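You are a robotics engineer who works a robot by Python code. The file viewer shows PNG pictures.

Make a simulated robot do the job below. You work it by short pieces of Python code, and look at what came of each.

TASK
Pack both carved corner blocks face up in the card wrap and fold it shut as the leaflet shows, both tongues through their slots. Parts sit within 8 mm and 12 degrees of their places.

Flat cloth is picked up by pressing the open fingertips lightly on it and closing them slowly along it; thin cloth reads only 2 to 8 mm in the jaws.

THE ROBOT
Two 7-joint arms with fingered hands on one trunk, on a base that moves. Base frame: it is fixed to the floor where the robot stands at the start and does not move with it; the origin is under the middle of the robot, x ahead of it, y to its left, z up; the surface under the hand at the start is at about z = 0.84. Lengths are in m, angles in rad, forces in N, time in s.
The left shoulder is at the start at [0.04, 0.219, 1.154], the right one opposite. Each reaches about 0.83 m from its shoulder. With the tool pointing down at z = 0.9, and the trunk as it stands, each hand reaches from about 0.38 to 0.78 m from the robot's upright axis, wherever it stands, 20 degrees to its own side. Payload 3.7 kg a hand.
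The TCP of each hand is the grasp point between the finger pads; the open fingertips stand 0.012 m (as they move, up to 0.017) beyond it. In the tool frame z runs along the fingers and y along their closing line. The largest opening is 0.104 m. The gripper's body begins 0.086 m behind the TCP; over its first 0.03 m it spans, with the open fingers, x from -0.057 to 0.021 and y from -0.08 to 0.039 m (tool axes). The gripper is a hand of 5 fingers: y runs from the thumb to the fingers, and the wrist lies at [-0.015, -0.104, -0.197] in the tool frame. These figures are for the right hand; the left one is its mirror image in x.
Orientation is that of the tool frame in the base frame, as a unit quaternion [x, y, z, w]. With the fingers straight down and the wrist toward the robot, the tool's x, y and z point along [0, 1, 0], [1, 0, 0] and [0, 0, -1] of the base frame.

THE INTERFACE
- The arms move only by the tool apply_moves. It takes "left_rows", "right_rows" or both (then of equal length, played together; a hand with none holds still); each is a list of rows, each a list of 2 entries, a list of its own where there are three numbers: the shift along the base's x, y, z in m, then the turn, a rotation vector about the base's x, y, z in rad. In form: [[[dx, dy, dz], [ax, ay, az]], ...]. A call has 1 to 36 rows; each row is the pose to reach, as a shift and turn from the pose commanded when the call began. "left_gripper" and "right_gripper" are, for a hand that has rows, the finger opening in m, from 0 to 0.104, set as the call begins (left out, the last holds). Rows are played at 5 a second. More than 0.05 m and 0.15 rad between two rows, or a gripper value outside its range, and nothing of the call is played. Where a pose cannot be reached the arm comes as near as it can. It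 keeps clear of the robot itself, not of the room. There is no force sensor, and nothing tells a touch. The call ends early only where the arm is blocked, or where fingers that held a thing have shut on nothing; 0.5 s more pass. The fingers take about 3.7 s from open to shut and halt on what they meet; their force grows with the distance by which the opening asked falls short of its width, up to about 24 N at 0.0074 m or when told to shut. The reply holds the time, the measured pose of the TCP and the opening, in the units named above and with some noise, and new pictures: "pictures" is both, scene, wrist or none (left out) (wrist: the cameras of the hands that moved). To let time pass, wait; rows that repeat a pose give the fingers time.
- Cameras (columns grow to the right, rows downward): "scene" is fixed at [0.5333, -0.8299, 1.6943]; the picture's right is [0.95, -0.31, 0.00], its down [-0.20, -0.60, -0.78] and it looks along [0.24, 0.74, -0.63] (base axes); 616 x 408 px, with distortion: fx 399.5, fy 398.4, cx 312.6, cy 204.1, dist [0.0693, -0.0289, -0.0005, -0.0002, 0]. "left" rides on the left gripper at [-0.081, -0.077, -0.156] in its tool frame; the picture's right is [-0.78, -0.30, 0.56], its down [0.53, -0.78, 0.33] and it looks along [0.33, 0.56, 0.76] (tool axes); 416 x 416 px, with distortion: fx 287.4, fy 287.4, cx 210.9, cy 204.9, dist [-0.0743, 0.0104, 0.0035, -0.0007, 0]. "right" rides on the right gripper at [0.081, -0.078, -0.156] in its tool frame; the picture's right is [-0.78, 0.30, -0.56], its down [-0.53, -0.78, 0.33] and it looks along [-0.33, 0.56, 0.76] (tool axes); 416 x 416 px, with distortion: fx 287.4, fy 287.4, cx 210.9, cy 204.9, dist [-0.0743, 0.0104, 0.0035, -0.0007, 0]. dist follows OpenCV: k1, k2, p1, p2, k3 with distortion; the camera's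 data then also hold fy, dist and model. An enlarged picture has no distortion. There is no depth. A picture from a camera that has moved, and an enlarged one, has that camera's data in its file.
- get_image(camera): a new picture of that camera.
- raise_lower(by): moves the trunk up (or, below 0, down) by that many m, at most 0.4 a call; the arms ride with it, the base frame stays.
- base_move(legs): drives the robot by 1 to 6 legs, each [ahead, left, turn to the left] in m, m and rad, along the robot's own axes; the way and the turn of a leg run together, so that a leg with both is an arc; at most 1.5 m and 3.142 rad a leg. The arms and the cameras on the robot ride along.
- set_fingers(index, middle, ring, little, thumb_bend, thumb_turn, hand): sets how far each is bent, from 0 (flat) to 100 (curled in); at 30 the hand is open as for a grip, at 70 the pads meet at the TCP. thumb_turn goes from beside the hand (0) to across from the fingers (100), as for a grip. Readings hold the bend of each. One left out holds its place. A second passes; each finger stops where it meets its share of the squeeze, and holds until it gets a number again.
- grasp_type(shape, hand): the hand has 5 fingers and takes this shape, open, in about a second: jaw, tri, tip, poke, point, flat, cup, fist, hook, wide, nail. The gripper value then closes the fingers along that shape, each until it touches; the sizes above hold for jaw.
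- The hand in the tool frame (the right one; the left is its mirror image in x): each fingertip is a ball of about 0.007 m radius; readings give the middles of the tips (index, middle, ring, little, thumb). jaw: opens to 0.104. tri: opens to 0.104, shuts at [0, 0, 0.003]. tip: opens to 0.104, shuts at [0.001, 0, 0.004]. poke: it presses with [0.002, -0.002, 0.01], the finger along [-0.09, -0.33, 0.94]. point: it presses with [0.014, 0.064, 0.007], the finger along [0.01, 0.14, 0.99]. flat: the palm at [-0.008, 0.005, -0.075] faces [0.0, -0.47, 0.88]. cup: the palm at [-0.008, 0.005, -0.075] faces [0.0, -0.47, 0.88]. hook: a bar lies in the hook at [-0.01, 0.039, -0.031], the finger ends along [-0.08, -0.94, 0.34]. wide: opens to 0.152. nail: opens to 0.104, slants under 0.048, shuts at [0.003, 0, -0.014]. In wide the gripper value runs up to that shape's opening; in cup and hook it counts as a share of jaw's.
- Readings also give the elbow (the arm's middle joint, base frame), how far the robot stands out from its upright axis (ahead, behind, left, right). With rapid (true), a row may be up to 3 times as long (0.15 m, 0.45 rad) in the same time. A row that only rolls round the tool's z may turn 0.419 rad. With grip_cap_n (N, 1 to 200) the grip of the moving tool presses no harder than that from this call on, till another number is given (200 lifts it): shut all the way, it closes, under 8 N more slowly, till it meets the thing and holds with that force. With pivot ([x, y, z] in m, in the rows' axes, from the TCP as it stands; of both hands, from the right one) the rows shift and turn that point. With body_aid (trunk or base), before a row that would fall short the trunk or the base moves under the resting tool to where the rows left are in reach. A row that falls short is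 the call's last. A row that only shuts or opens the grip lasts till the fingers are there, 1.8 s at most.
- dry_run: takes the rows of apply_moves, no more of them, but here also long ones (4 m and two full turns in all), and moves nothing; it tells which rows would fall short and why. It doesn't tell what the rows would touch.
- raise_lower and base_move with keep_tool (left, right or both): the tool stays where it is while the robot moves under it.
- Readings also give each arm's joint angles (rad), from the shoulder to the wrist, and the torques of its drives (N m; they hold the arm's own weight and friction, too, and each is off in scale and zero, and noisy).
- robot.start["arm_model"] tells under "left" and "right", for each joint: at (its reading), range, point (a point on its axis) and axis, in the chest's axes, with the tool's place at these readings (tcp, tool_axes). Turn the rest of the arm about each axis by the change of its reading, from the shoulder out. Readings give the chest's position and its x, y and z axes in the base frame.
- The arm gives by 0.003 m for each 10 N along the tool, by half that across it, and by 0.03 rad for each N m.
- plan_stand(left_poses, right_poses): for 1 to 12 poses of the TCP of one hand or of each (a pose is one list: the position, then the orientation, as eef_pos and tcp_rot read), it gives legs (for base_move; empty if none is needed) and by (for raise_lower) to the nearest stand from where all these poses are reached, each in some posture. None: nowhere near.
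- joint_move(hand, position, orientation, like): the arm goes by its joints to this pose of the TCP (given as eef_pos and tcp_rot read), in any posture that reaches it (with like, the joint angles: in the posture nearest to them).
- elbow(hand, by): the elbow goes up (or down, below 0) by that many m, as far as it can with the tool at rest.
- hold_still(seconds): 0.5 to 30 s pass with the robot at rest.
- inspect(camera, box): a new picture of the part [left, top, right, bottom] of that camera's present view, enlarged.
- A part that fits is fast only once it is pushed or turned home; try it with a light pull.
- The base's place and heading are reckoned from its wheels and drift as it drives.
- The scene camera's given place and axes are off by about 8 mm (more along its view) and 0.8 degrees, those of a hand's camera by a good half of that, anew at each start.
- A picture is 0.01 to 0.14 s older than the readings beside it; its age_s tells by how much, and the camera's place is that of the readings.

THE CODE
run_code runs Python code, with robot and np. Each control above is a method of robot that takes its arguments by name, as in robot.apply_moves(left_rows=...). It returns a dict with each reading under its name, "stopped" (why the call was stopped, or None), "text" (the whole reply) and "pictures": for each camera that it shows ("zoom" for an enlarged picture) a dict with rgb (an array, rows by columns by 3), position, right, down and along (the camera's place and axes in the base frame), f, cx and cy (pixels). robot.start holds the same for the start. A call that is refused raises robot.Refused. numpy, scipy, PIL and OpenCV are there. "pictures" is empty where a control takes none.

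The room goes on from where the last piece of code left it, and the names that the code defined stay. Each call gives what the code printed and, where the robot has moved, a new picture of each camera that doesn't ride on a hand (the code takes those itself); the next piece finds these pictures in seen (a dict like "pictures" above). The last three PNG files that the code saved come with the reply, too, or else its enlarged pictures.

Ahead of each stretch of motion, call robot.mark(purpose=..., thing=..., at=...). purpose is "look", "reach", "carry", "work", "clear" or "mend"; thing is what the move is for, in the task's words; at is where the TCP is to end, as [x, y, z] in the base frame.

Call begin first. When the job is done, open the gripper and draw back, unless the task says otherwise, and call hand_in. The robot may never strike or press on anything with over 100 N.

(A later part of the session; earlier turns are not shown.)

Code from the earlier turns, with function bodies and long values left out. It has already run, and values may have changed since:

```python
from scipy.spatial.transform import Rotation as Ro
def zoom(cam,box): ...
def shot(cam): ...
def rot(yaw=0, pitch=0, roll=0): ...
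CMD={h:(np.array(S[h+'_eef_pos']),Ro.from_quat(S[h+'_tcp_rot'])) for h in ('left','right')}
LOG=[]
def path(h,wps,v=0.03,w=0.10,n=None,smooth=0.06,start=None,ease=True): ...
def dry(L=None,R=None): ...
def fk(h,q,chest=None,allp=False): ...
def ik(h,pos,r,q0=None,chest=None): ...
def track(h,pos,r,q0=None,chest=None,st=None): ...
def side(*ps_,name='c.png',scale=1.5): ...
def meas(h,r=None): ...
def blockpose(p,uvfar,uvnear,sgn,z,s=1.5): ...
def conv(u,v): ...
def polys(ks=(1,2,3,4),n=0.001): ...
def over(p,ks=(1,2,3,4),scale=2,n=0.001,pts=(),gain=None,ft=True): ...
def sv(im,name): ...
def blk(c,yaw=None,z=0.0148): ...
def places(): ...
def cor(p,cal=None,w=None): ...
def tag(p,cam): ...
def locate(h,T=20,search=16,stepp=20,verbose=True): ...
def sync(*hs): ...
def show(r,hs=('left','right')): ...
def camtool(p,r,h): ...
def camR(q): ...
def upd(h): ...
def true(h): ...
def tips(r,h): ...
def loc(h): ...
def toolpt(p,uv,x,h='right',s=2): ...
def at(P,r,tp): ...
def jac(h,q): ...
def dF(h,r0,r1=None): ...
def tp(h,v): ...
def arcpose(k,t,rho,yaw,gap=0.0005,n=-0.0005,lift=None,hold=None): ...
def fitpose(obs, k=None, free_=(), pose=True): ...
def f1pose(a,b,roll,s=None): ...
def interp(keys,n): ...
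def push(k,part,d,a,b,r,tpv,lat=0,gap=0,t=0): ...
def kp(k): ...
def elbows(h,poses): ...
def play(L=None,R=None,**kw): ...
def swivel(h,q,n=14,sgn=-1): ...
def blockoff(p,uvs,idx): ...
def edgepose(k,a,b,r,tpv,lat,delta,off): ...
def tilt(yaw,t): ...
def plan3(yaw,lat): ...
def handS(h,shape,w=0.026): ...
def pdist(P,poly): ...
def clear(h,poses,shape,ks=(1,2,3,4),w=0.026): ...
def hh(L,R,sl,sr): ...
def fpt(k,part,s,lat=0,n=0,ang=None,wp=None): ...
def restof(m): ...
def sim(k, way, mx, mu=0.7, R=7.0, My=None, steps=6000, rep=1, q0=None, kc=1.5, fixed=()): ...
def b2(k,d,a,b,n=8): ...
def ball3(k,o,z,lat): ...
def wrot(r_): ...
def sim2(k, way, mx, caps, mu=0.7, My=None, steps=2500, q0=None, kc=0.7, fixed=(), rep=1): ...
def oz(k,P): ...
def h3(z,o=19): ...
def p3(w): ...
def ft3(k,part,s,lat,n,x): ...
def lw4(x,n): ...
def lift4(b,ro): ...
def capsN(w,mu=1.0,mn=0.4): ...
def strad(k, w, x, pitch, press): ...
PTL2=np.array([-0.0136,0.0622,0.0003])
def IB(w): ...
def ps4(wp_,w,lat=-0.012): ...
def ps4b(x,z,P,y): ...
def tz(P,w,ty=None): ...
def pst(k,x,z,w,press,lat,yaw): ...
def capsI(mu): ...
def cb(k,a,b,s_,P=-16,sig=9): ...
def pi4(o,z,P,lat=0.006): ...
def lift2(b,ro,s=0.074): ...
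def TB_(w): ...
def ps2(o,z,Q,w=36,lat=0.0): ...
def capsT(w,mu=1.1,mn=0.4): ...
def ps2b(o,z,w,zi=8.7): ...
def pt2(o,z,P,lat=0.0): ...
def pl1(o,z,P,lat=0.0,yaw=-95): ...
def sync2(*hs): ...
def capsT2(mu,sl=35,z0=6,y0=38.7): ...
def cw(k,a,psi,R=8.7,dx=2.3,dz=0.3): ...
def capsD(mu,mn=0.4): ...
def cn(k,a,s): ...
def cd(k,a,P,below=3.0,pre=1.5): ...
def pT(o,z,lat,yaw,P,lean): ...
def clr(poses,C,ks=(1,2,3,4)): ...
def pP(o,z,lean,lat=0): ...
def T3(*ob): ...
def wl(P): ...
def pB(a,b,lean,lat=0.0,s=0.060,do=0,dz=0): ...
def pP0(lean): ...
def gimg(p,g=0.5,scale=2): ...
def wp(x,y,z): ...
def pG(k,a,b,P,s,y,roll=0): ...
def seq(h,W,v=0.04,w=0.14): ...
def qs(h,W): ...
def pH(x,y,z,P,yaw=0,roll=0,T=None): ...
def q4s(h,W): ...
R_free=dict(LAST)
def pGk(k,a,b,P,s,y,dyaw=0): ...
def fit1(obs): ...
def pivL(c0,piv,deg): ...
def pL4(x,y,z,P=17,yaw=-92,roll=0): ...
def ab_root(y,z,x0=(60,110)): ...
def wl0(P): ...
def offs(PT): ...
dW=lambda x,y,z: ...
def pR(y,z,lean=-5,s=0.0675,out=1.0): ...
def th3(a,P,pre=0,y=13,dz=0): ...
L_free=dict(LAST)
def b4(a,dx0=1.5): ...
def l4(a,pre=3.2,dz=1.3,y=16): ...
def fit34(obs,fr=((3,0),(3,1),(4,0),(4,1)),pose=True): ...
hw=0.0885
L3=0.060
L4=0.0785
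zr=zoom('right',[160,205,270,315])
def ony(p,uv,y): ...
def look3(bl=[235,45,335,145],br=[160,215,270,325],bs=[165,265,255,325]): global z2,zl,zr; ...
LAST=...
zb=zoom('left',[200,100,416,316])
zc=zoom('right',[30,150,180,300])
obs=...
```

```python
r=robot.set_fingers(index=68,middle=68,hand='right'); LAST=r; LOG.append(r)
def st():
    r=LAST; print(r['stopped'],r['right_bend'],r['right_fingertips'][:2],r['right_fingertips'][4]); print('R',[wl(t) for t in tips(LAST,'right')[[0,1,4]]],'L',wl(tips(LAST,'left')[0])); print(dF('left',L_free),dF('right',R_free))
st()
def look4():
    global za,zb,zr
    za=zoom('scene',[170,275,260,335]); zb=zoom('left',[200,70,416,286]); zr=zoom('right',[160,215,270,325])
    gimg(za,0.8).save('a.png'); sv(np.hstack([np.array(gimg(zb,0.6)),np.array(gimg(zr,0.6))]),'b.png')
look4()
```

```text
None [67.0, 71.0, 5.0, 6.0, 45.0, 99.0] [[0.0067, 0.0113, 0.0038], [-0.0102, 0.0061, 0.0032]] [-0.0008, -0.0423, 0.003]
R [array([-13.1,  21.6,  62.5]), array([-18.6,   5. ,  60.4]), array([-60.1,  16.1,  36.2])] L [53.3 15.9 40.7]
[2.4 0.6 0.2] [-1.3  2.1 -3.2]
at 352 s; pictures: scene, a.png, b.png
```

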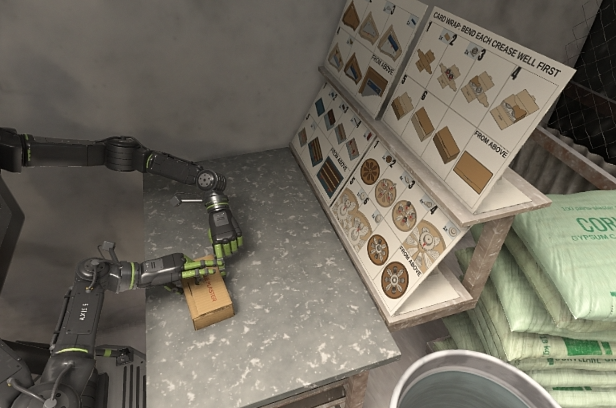

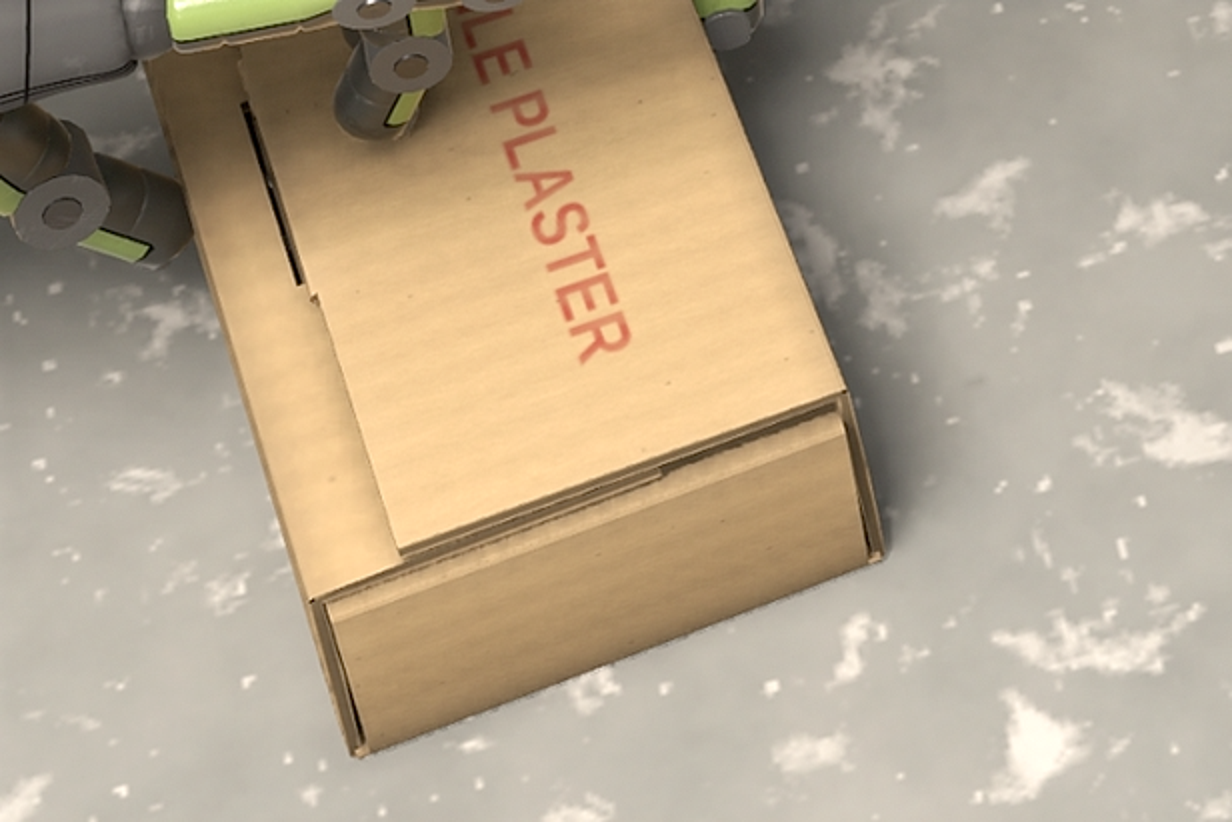

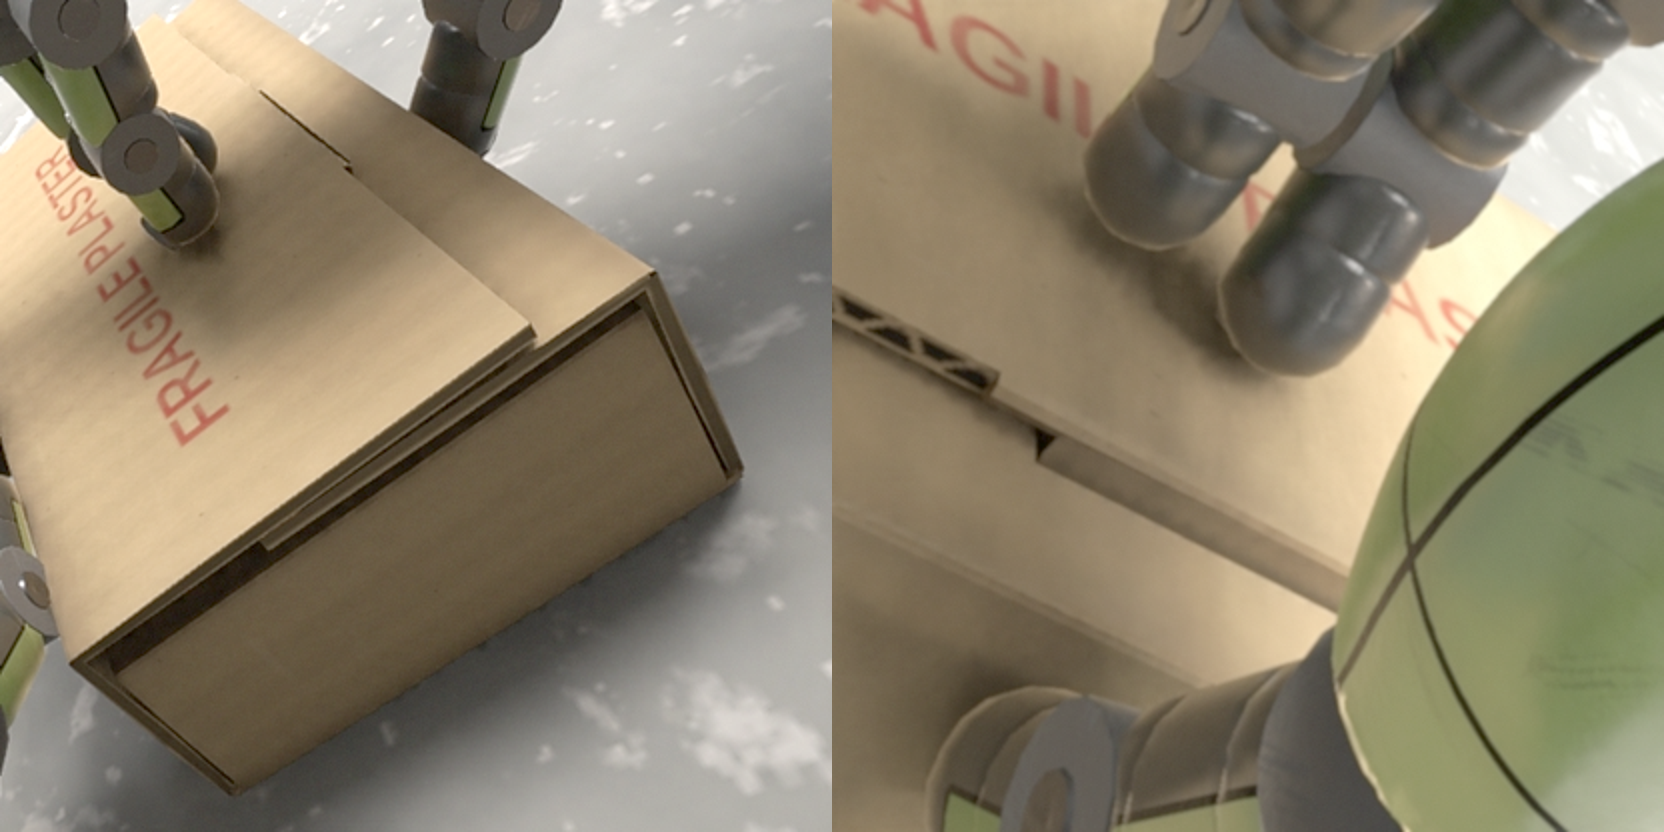

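```python
p0,r0=CMD['right']; R_hold=(p0.copy(),r0)
piv=wp(-52,15,36); axy=dW(0,1000,0)
def rpiv(deg,sh=(0,0,0),base=None):
    pb,rb=base or R_hold
    Q=Ro.from_rotvec(axy*np.radians(deg)); return (piv+Q.apply(pb-piv)+dW(*sh),Q*rb)
tg=rpiv(5.5,(0,0,-1))
mid=np.array(LAST['right_fingertips'][1]); print(wl(p0+r0.apply(mid)),wl(tg[0]+tg[1].apply(mid)))
Rp=path('right',[tg],n=4)+[tg]
robot.mark(purpose='work',thing='tongue of flap 4 through the slot of flap 3',at=[float(v) for v in tg[0]])
r=play(None,Rp); st(); look4()
```

```text
[-16.1   4.3  59.5] [-14.    4.3  55. ]
right t 354.0 [ 0.4637 -0.115   0.9004] err mm [-1.6  0.8  5.5] deg [-0.2 -0.6  0. ] w 0.0364 q [1.011, 0.808, -1.449, 2.302, 0.021, -1.422, 1.435] tq [6.88, 1.33, 3.38, 1.59, -1.19, 0.22, -0.05]
 elbows [0.3277, 0.2973, 1.0415] [0.2389, -0.4339, 1.0322]
None [69.0, 60.0, 5.0, 6.0, 44.0, 100.0] [[0.0063, 0.0086, 0.0041], [-0.0114, 0.0172, 0.0076]] [-0.0008, -0.0423, 0.003]
R [array([-12.2,  21.7,  60.7]), array([-3.7,  3.6, 61.3]), array([-59. ,  16.3,  40.1])] L [52.8 16.3 40.6]
[2.2 0.1 0.4] [-5.   1.8  1.5]
at 354 s; pictures: scene, a.png, b.png
```

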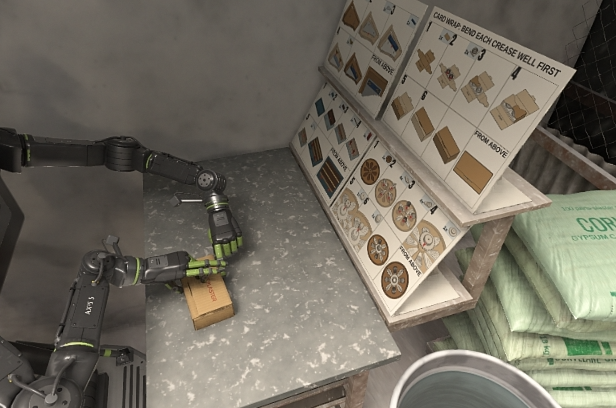

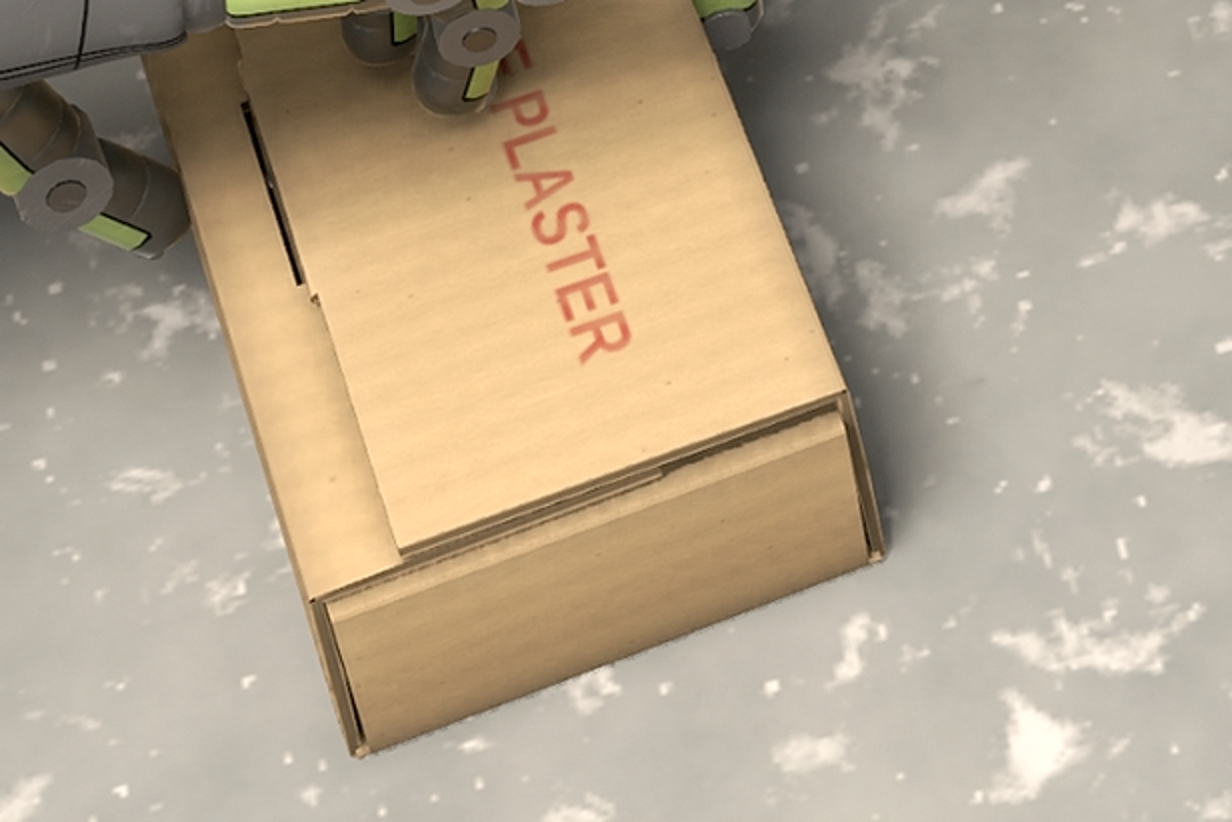

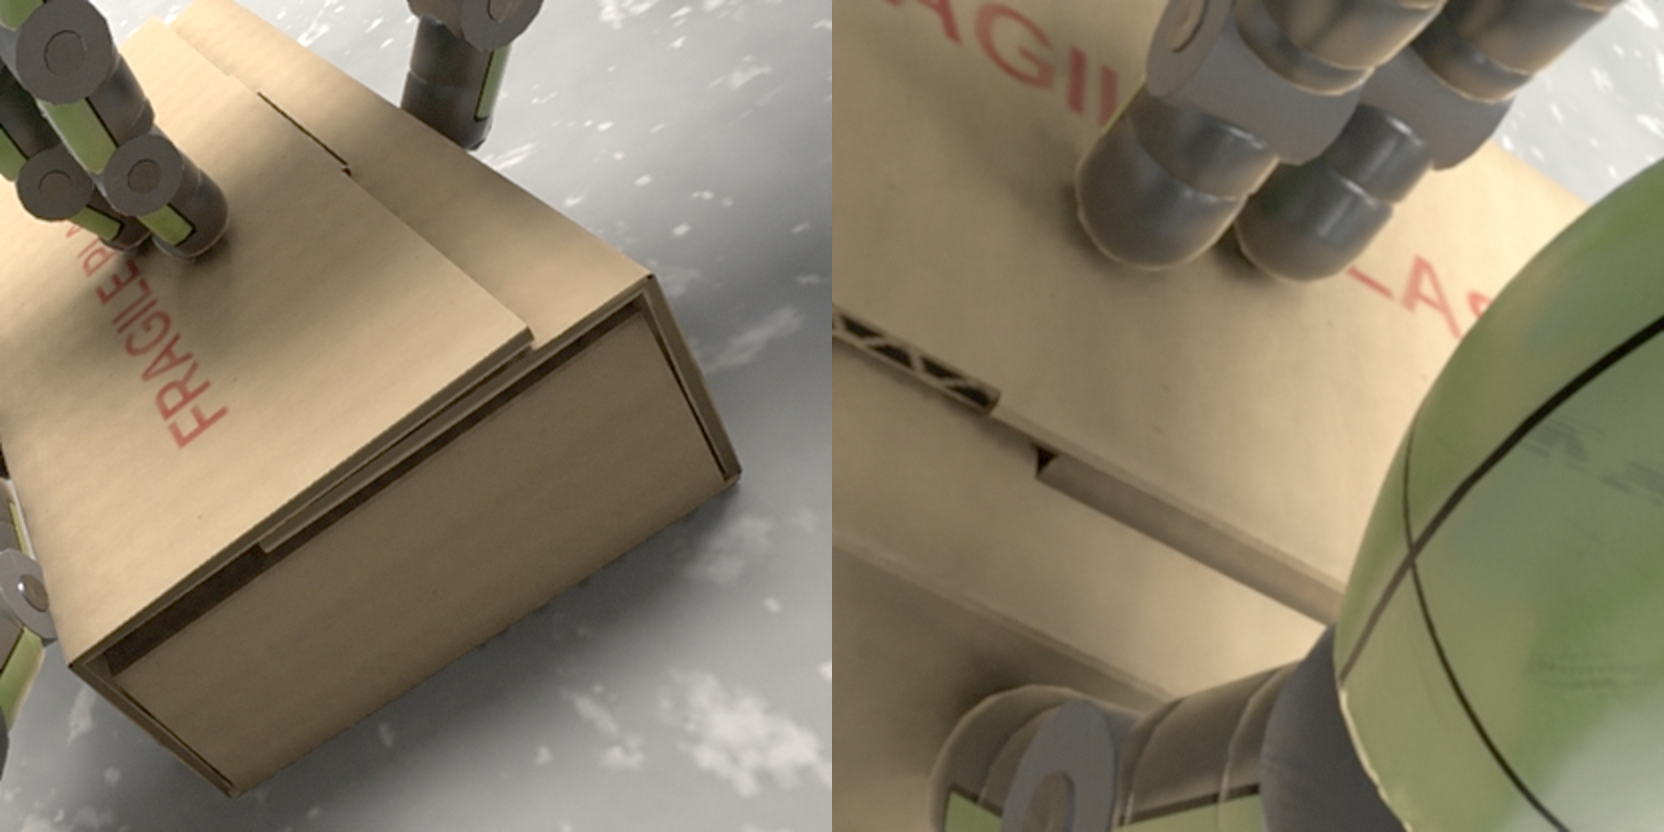

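```python
tg=rpiv(-8,(0,0,1.0))
Rp=path('right',[tg],n=5)
robot.mark(purpose='clear',thing='flap 4 of the card wrap',at=[float(v) for v in tg[0]])
r=play(None,Rp); st(); look4()
```

```text
right t 355.3 [ 0.4589 -0.1176  0.9049] err mm [-0.9 -1.1  1.2] deg [ 0.1 -0.   0.1] w 0.037 q [0.909, 0.833, -1.531, 2.337, -0.37, -1.417, 1.55] tq [7.31, 1.49, 4.16, 3.31, -2.0, 0.26, 0.03]
 elbows [0.3261, 0.2959, 1.0394] [0.2191, -0.439, 1.0168]
None [67.0, 68.0, 5.0, 6.0, 45.0, 100.0] [[0.0061, 0.0096, 0.0052], [-0.0109, 0.0087, 0.0036]] [-0.001, -0.0406, 0.0025]
R [array([-16.1,  19.5,  67.1]), array([-18.4,   2.5,  67.7]), array([-57.5,  14.2,  38.3])] L [53.1 16.2 40.5]
[ 2.5 -0.1 -0.1] [-0.6  2.6 -4.7]
at 355 s; pictures: scene, a.png, b.png
```

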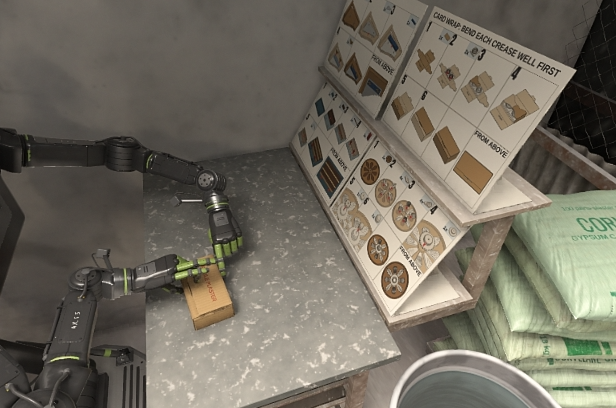

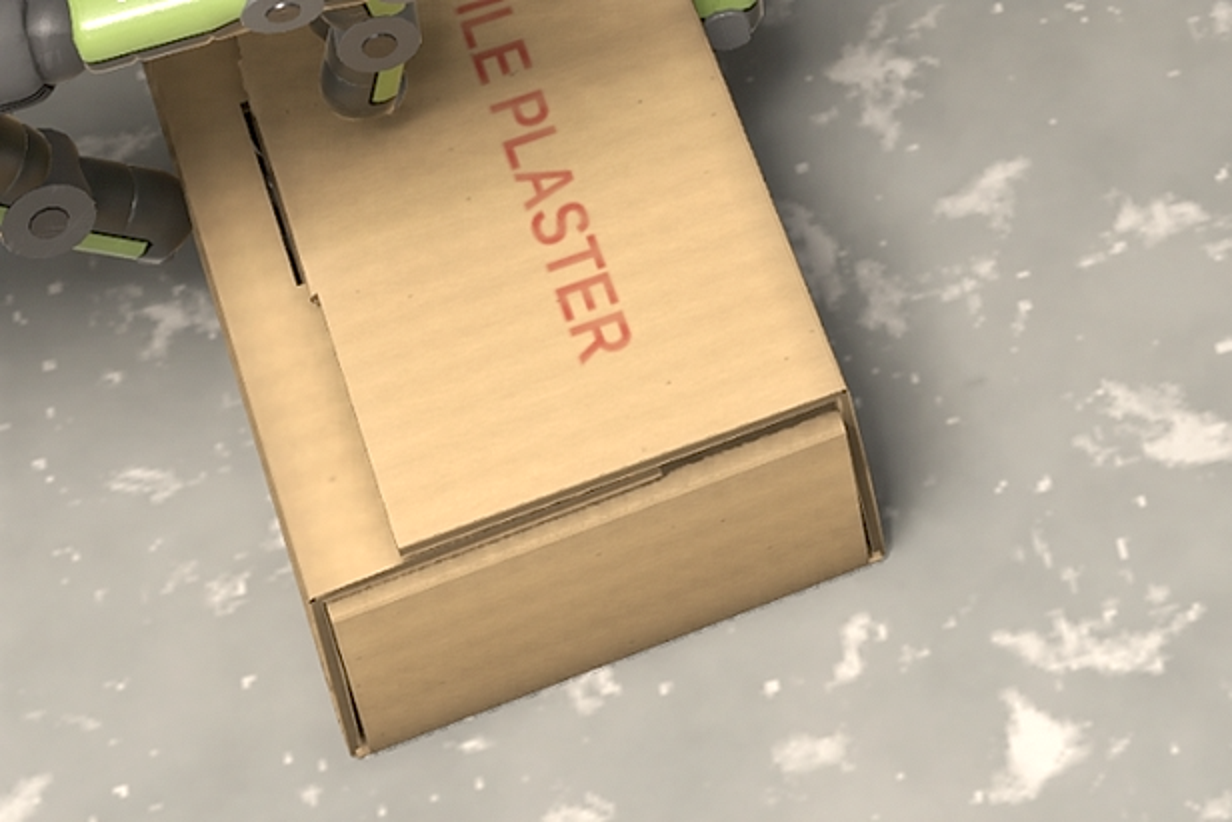

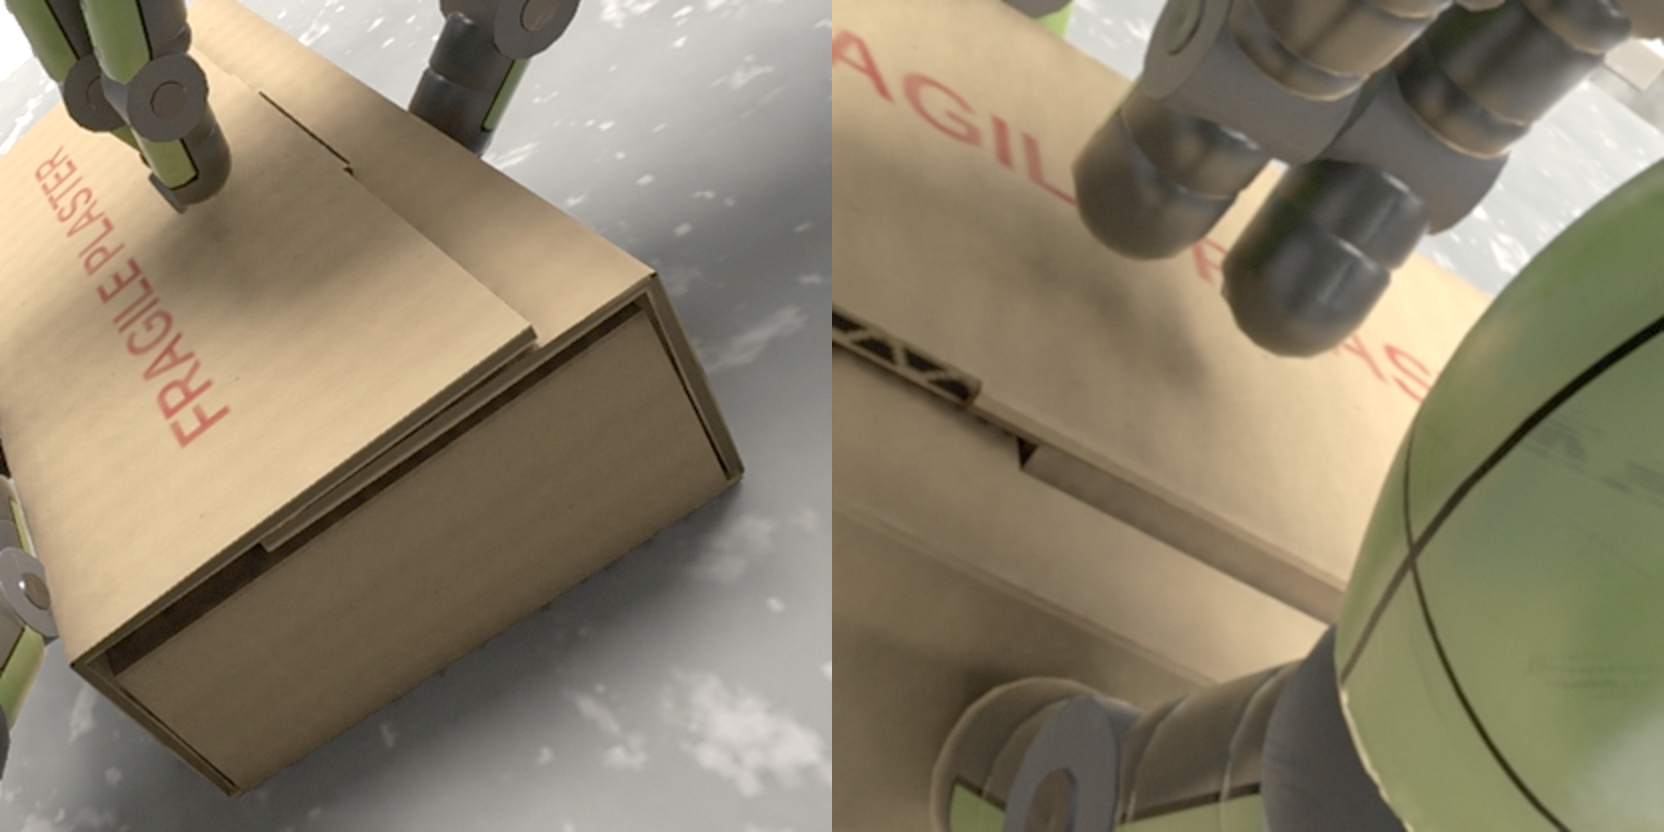

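```python
pL_,rL_=CMD['left']; pR_,rR_=CMD['right']
Lp=path('left',[(pL_+dW(9,1,0),rL_)],n=6); Rp=path('right',[(pR_+dW(-8,0,0.5),rR_)],n=6)
robot.mark(purpose='clear',thing='card wrap',at=[float(v) for v in Rp[-1][0]])
r=play(Lp,Rp); st(); look4()
print(robot.start['left_eef_pos'],robot.start['left_tcp_rot'],robot.start['right_eef_pos'],robot.start['right_tcp_rot'])
```

```text
left t 356.8 [ 0.5547 -0.0449  0.8626] err mm [-0.7  0.4 -2. ] deg [ 0.5 -0.2  0. ] w 0.0958 q [1.183, 0.281, -1.272, 1.051, 1.939, -0.96, -1.075] tq [15.5, 0.68, 5.06, 4.72, 0.76, 0.37, 0.15]
right t 356.8 [ 0.4505 -0.1179  0.9056] err mm [-1.3 -0.4  1.4] deg [-0.  -0.2 -0.1] w 0.031 q [0.897, 0.841, -1.534, 2.356, -0.387, -1.429, 1.55] tq [6.0, 1.21, 3.02, 4.05, -1.28, 0.08, -0.05]
 elbows [0.3288, 0.2897, 1.0404] [0.2147, -0.443, 1.0131]
None [67.0, 68.0, 5.0, 6.0, 48.0, 100.0] [[0.0061, 0.0096, 0.0052], [-0.0109, 0.0087, 0.0036]] [0.0006, -0.0357, 0.0026]
R [array([-24.4,  20.2,  67.9]), array([-26.8,   3.2,  68.5]), array([-61.8,  16.4,  41.9])] L [58.4 15.8 39.9]
[-0.9 -0.1 -1.2] [ 4.   3.8 -3.6]
[0.5203, 0.1121, 1.13] [0.706, 0.708, 0.0, -0.001] [0.42, -0.1995, 1.1164] [0.707, 0.707, 0.0, -0.001]
at 357 s; pictures: scene, a.png, b.png
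```

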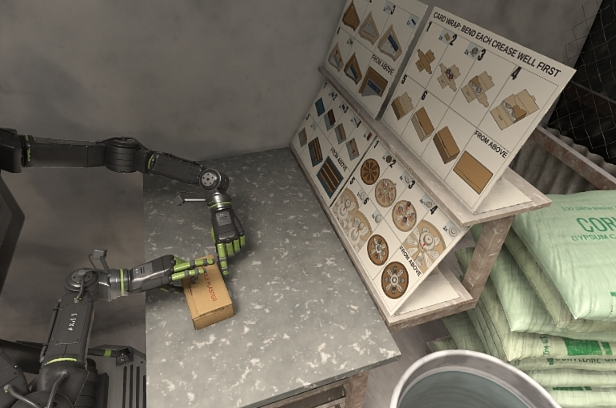

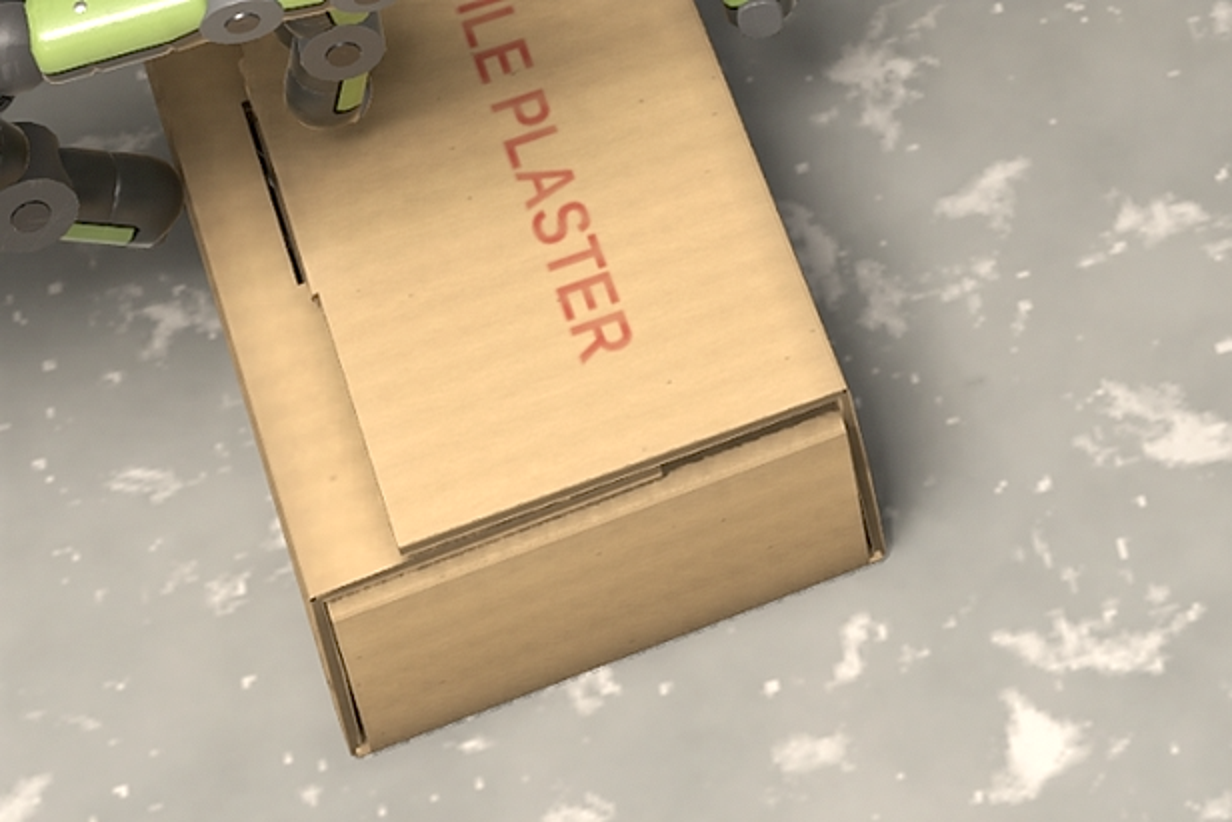

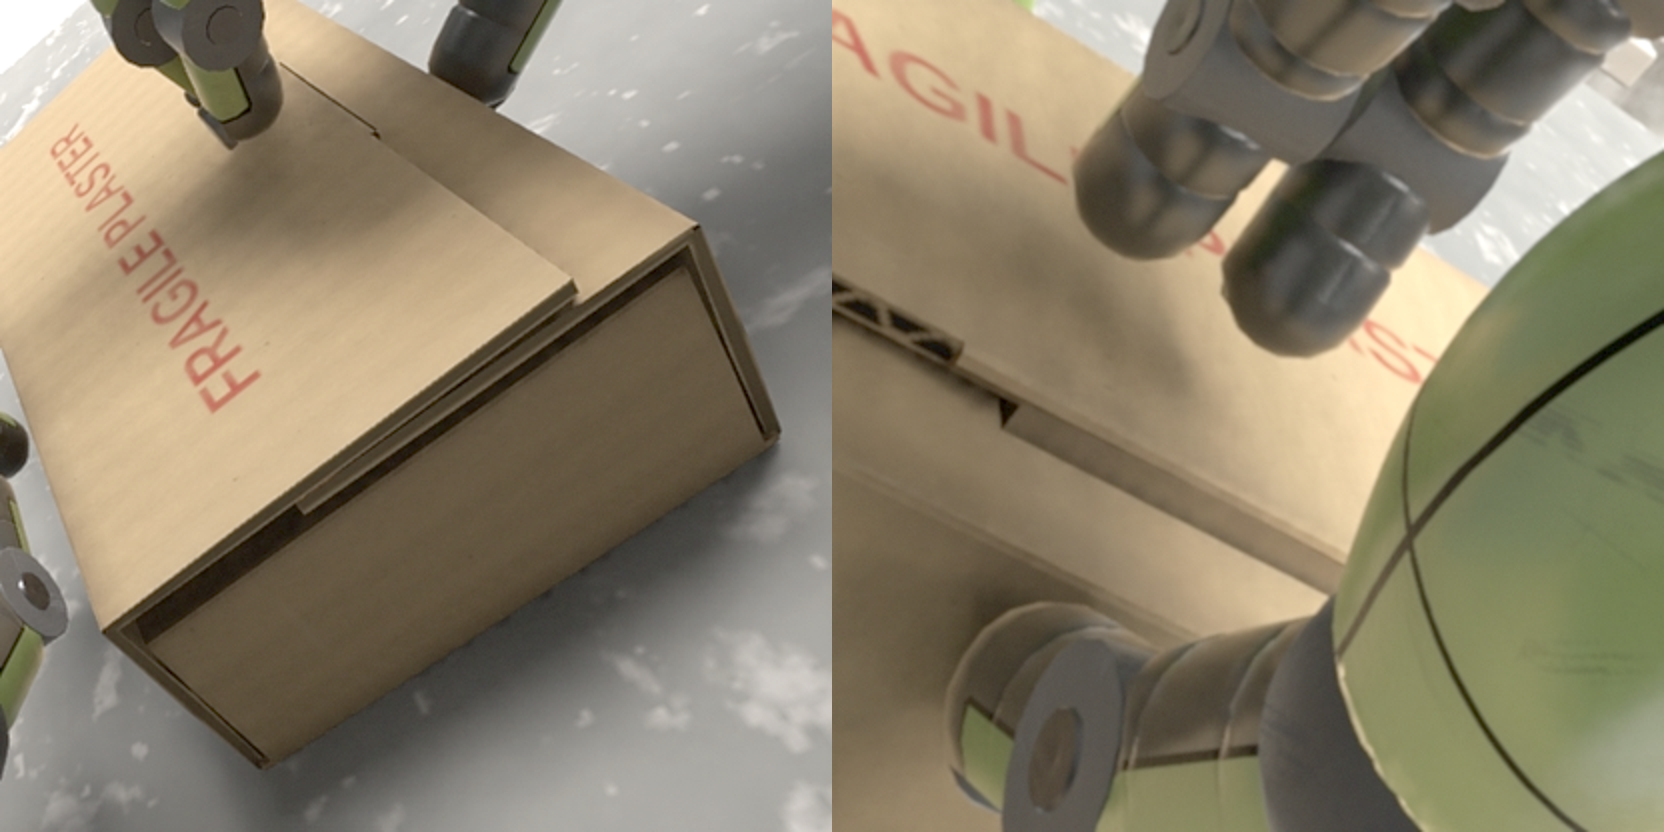

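```python
pL_,rL_=CMD['left']; pR_,rR_=CMD['right']
WL=[(pL_+dW(8,6,18),rL_),(pL_+dW(12,30,70),rL_),(np.array([0.55,0.08,1.04]),rot(-45,25,0))]
WR=[(pR_+dW(-4,0,12),rR_),(pR_+dW(8,-20,60),wrot(rot(0,28,0))),(np.array([0.47,-0.27,1.06]),rot(0,12,0))]
Lp=path('left',WL,n=15); Rp=path('right',WR,n=15)
for h,x in (('left',Lp),('right',Rp)):
    E,q,worst=elbows(h,x); print(h,np.abs(E[:,1]).max(),np.round(q,2),worst)
dry(Lp,Rp)
for i in range(7): print(wl(Rp[i][0]+Rp[i][1].apply([0,-0.036,0.003])),wl(Lp[i][0]+Lp[i][1].apply(PTL2)))
```

```text
left 0.4460379017043704 [ 1.39  0.85 -1.27  1.87  1.23 -0.71  0.31] 0.003940876772985147
right 0.5125501512143127 [ 1.44  1.24 -1.13  2.23  1.03 -1.36  0.98] 0.0025356973156482826
every row is in reach
left fingertips at the last pose, as now bent (base frame): [[0.58, 0.028, 1.064], [0.536, 0.106, 1.088], [0.544, 0.12, 1.092], [0.551, 0.13, 1.095], [0.55, 0.053, 1.076]]
right fingertips at the last pose, as now bent (base frame): [[0.483, -0.266, 1.058], [0.482, -0.283, 1.059], [0.558, -0.303, 1.099], [0.537, -0.323, 1.109], [0.438, -0.272, 1.05]]
[-60.9  15.5  43.1] [60.8 16.7 46.6]
[-61.7  13.9  52. ] [64.3 20.9 57.8]
[-61.8   9.3  68. ] [68.2 28.7 76.6]
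[-59.5   1.7  86.8] [70.3 39.1 98.5]
[-57.9  -8.2 104.1] [ 73.1  49.2 116.7]
[-58.3 -21.3 117.7] [ 78.   59.  130.7]
[-59.8 -36.3 130.1] [ 82.7  69.2 143.5]
at 357 s; pictures: scene
```

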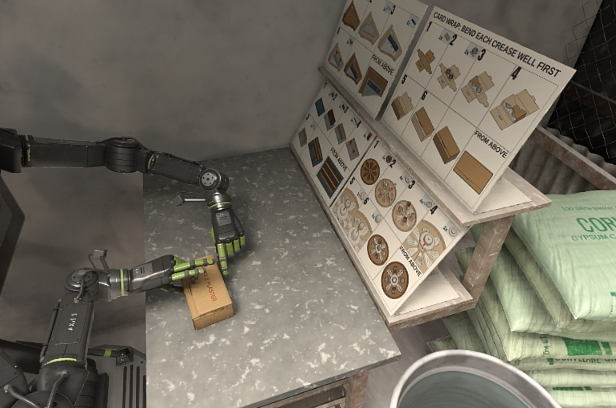

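```python
best=None
for P_,yw,pt in (([0.59,0.05,1.02],-50,35),([0.60,0.04,1.01],-55,30),([0.61,0.03,1.0],-60,25)):
    WL=[(pL_+dW(8,6,18),rL_),(pL_+dW(18,25,65),rL_),(np.array(P_),rot(yw,pt,0))]
    Lp=path('left',WL,n=14); E,q,worst=elbows('left',Lp); print(P_,np.abs(E[:,1]).max(),np.round(q,2),worst)
    if np.abs(E[:,1]).max()<0.40 and worst<1: best=Lp; break
WR=[(pR_+dW(-7,0,11),rR_),(pR_+dW(4,-18,60),wrot(rot(0,30,0))),(np.array([0.50,-0.24,1.05]),rot(0,20,0))]
Rp=path('right',WR,n=14); E,q,worst=elbows('right',Rp); print(np.abs(E[:,1]).max(),np.round(q,2),worst)
assert best is not None
rr=dry(best,Rp); assert 'every row is in reach' in rr['text']
robot.mark(purpose='clear',thing='card wrap',at=[float(v) for v in Rp[-1][0]])
r=play(best[:4],Rp[:4],quiet=True)
if not r['stopped']: r=play(best[4:],Rp[4:],lg=0.104,rg=0.104)
print(r['text'])
z=zoom('scene',[150,255,270,335]); pl=shot('left'); pr=shot('right')
gimg(z,0.8).save('a.png'); sv(np.hstack([np.array(gimg(pl,0.7)),np.array(gimg(pr,0.7))]),'b.png')
```

```text
[0.59, 0.05, 1.02] 0.4239206519535505 [ 1.27  0.76 -1.25  1.69  1.35 -0.44  0.02] 0.005751658902496187
[0.6, 0.04, 1.01] 0.4040383183609992 [ 1.32  0.68 -1.29  1.54  1.62 -0.54 -0.26] 0.003011854243171542
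[0.61, 0.03, 1.0] 0.3776761717216536 [ 1.35  0.58 -1.27  1.38  1.76 -0.68 -0.46] 0.00201049431321815
0.5001269076454817 [ 1.38  1.14 -1.18  2.25  0.77 -1.31  1.12] 0.002285994470820103
every row is in reach
left fingertips at the last pose, as now bent (base frame): [[0.626, -0.028, 1.024], [0.603, 0.058, 1.048], [0.615, 0.071, 1.052], [0.624, 0.078, 1.055], [0.603, 0.004, 1.036]]
right fingertips at the last pose, as now bent (base frame): [[0.514, -0.236, 1.049], [0.512, -0.253, 1.05], [0.582, -0.273, 1.1], [0.56, -0.293, 1.107], [0.47, -0.242, 1.036]]
 elbows [0.3355, 0.3, 1.0697] [0.2241, -0.4571, 1.0448]
left t 360.5 [0.6101 0.0299 0.9984] err mm [ 0.1 -0.1 -1.6] deg [ 0.4  0.4 -0.1] w 0.0958 q [1.382, 0.585, -1.314, 1.386, 1.787, -0.681, -0.454] tq [15.4, 2.6, 5.69, 3.66, 0.21, 0.86, 0.16]
right t 360.5 [ 0.5004 -0.2406  1.0517] err mm [ 0.4 -0.6  1.7] deg [-0.1 -0.4 -0.1] w 0.0939 q [1.384, 1.145, -1.169, 2.251, 0.766, -1.323, 1.114] tq [6.68, -0.16, 4.0, 0.25, -1.07, 0.5, -0.01]
 elbows [0.3098, 0.3769, 1.1082] [0.1875, -0.4978, 1.1349]
t: 360.5
left_eef_pos: [0.6104, 0.0268, 0.9988]
left_tcp_rot: [0.945, 0.251, 0.052, 0.201]
left_width: 0.0958
left_shape: point
left_bend: [29.0, 100.0, 100.0, 100.0, 98.0, 87.0]
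left_fingertips: [[-0.0141, 0.0619, 0.0007], [0.0087, -0.0067, -0.0576], [0.0247, -0.0094, -0.0626], [0.0368, -0.01, -0.0671], [-0.0184, 0.0306, -0.027]]
left_joint angles: [1.382, 0.585, -1.314, 1.386, 1.787, -0.681, -0.454]
left_joint torques: [15.4, 2.6, 5.69, 3.66, 0.21, 0.86, 0.16]
left_elbow: [0.3098, 0.3769, 1.1082]
right_eef_pos: [0.5036, -0.2423, 1.0511]
right_tcp_rot: [0.696, 0.696, 0.123, 0.126]
right_width: 0.0939
right_shape: tip
right_bend: [33.0, 93.0, 95.0, 96.0, 35.0, 97.0]
right_fingertips: [[-0.0007, 0.0539, 0.0038], [-0.0089, -0.004, -0.047], [-0.0258, -0.0057, -0.0543], [-0.0356, -0.0077, -0.0607], [-0.0003, -0.0599, 0.0014]]
right_joint angles: [1.384, 1.145, -1.169, 2.251, 0.766, -1.323, 1.114]
right_joint torques: [6.68, -0.16, 4.0, 0.25, -1.07, 0.5, -0.01]
right_elbow: [0.1875, -0.4978, 1.1349]
left joints allow a turn about the tool's z of: [1.222, -0.175]
right joints allow a turn about the tool's z of: [1.92, -3.84]
trunk travel left (down, up): [-0.392, 0.08]
robot x, y, heading: [-0.0012, 0.0011, 0.002]
stands out: [0.658, 0.349, 0.451, 0.571]
chest position: [0.0037, -0.0012, 1.1533]
chest axes: [[1.0, 0.0, -0.0023], [0.0, 1.0, 0.0008], [0.0023, -0.0008, 1.0]]
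at 361 s; pictures: scene, a.png, b.png
```

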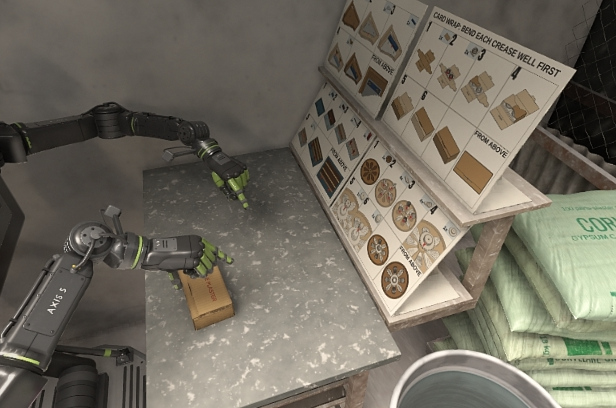

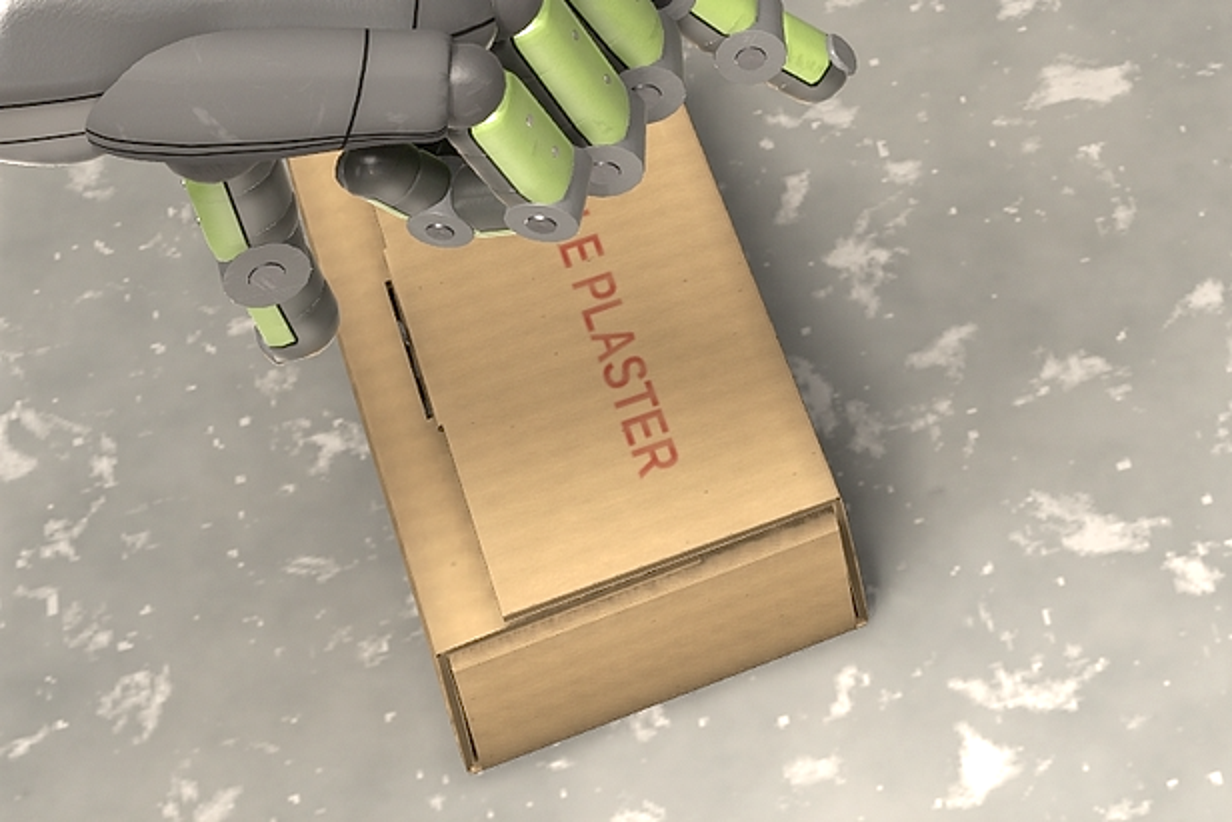

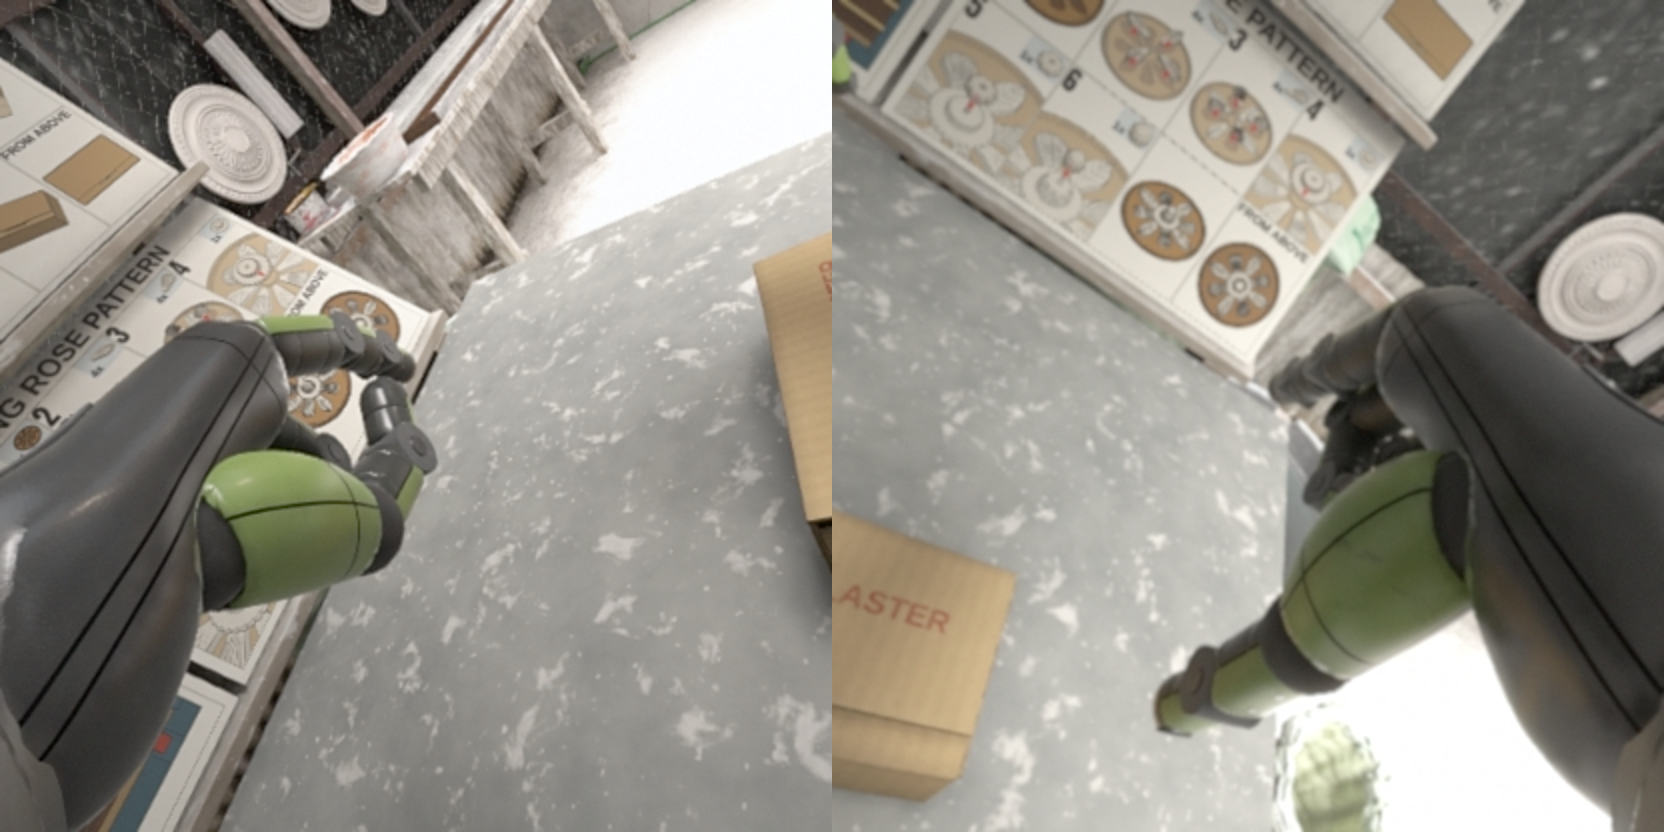

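```python
robot.mark(purpose='clear',thing='card wrap',at=[float(v) for v in CMD['left'][0]])
r=robot.grasp_type(shape='jaw',hand='left'); LAST=r; print(r['stopped'],r['left_width'],r['right_width'])
za=zoom('scene',[170,275,260,335]); zf=zoom('scene',[385,10,580,205]); zl=zoom('left',[300,100,416,300])
gimg(za,0.8).save('a.png'); gimg(zf,0.9).save('b.png'); gimg(zl,0.6).save('c.png')
obs=[(za,(318,600),(3,1,0,-hw,0)),(za,(356,752),(3,0,0,-hw,0)),(za,(843,393),(4,1,0,-hw,0)),(za,(881,555),(4,0,0,-hw,0)),(za,(401,551),(4,1,L4,-hw,0)),(za,(662,470),(3,1,L3,-hw,0))]
fit34(obs)
```

```text
None 0.0926 0.0939
WP [ 0.4866 -0.1278  7.6301] {3: [91.4, 88.0, 0.0], 4: [90.8, 87.9, 88.0]} res [-0.1 -0.1  0.2  0.1  0.4  0.1 -0.2 -0.2 -0.3  0.1  0.  -0. ]
at 362 s; pictures: scene, a.png, b.png, c.png
```

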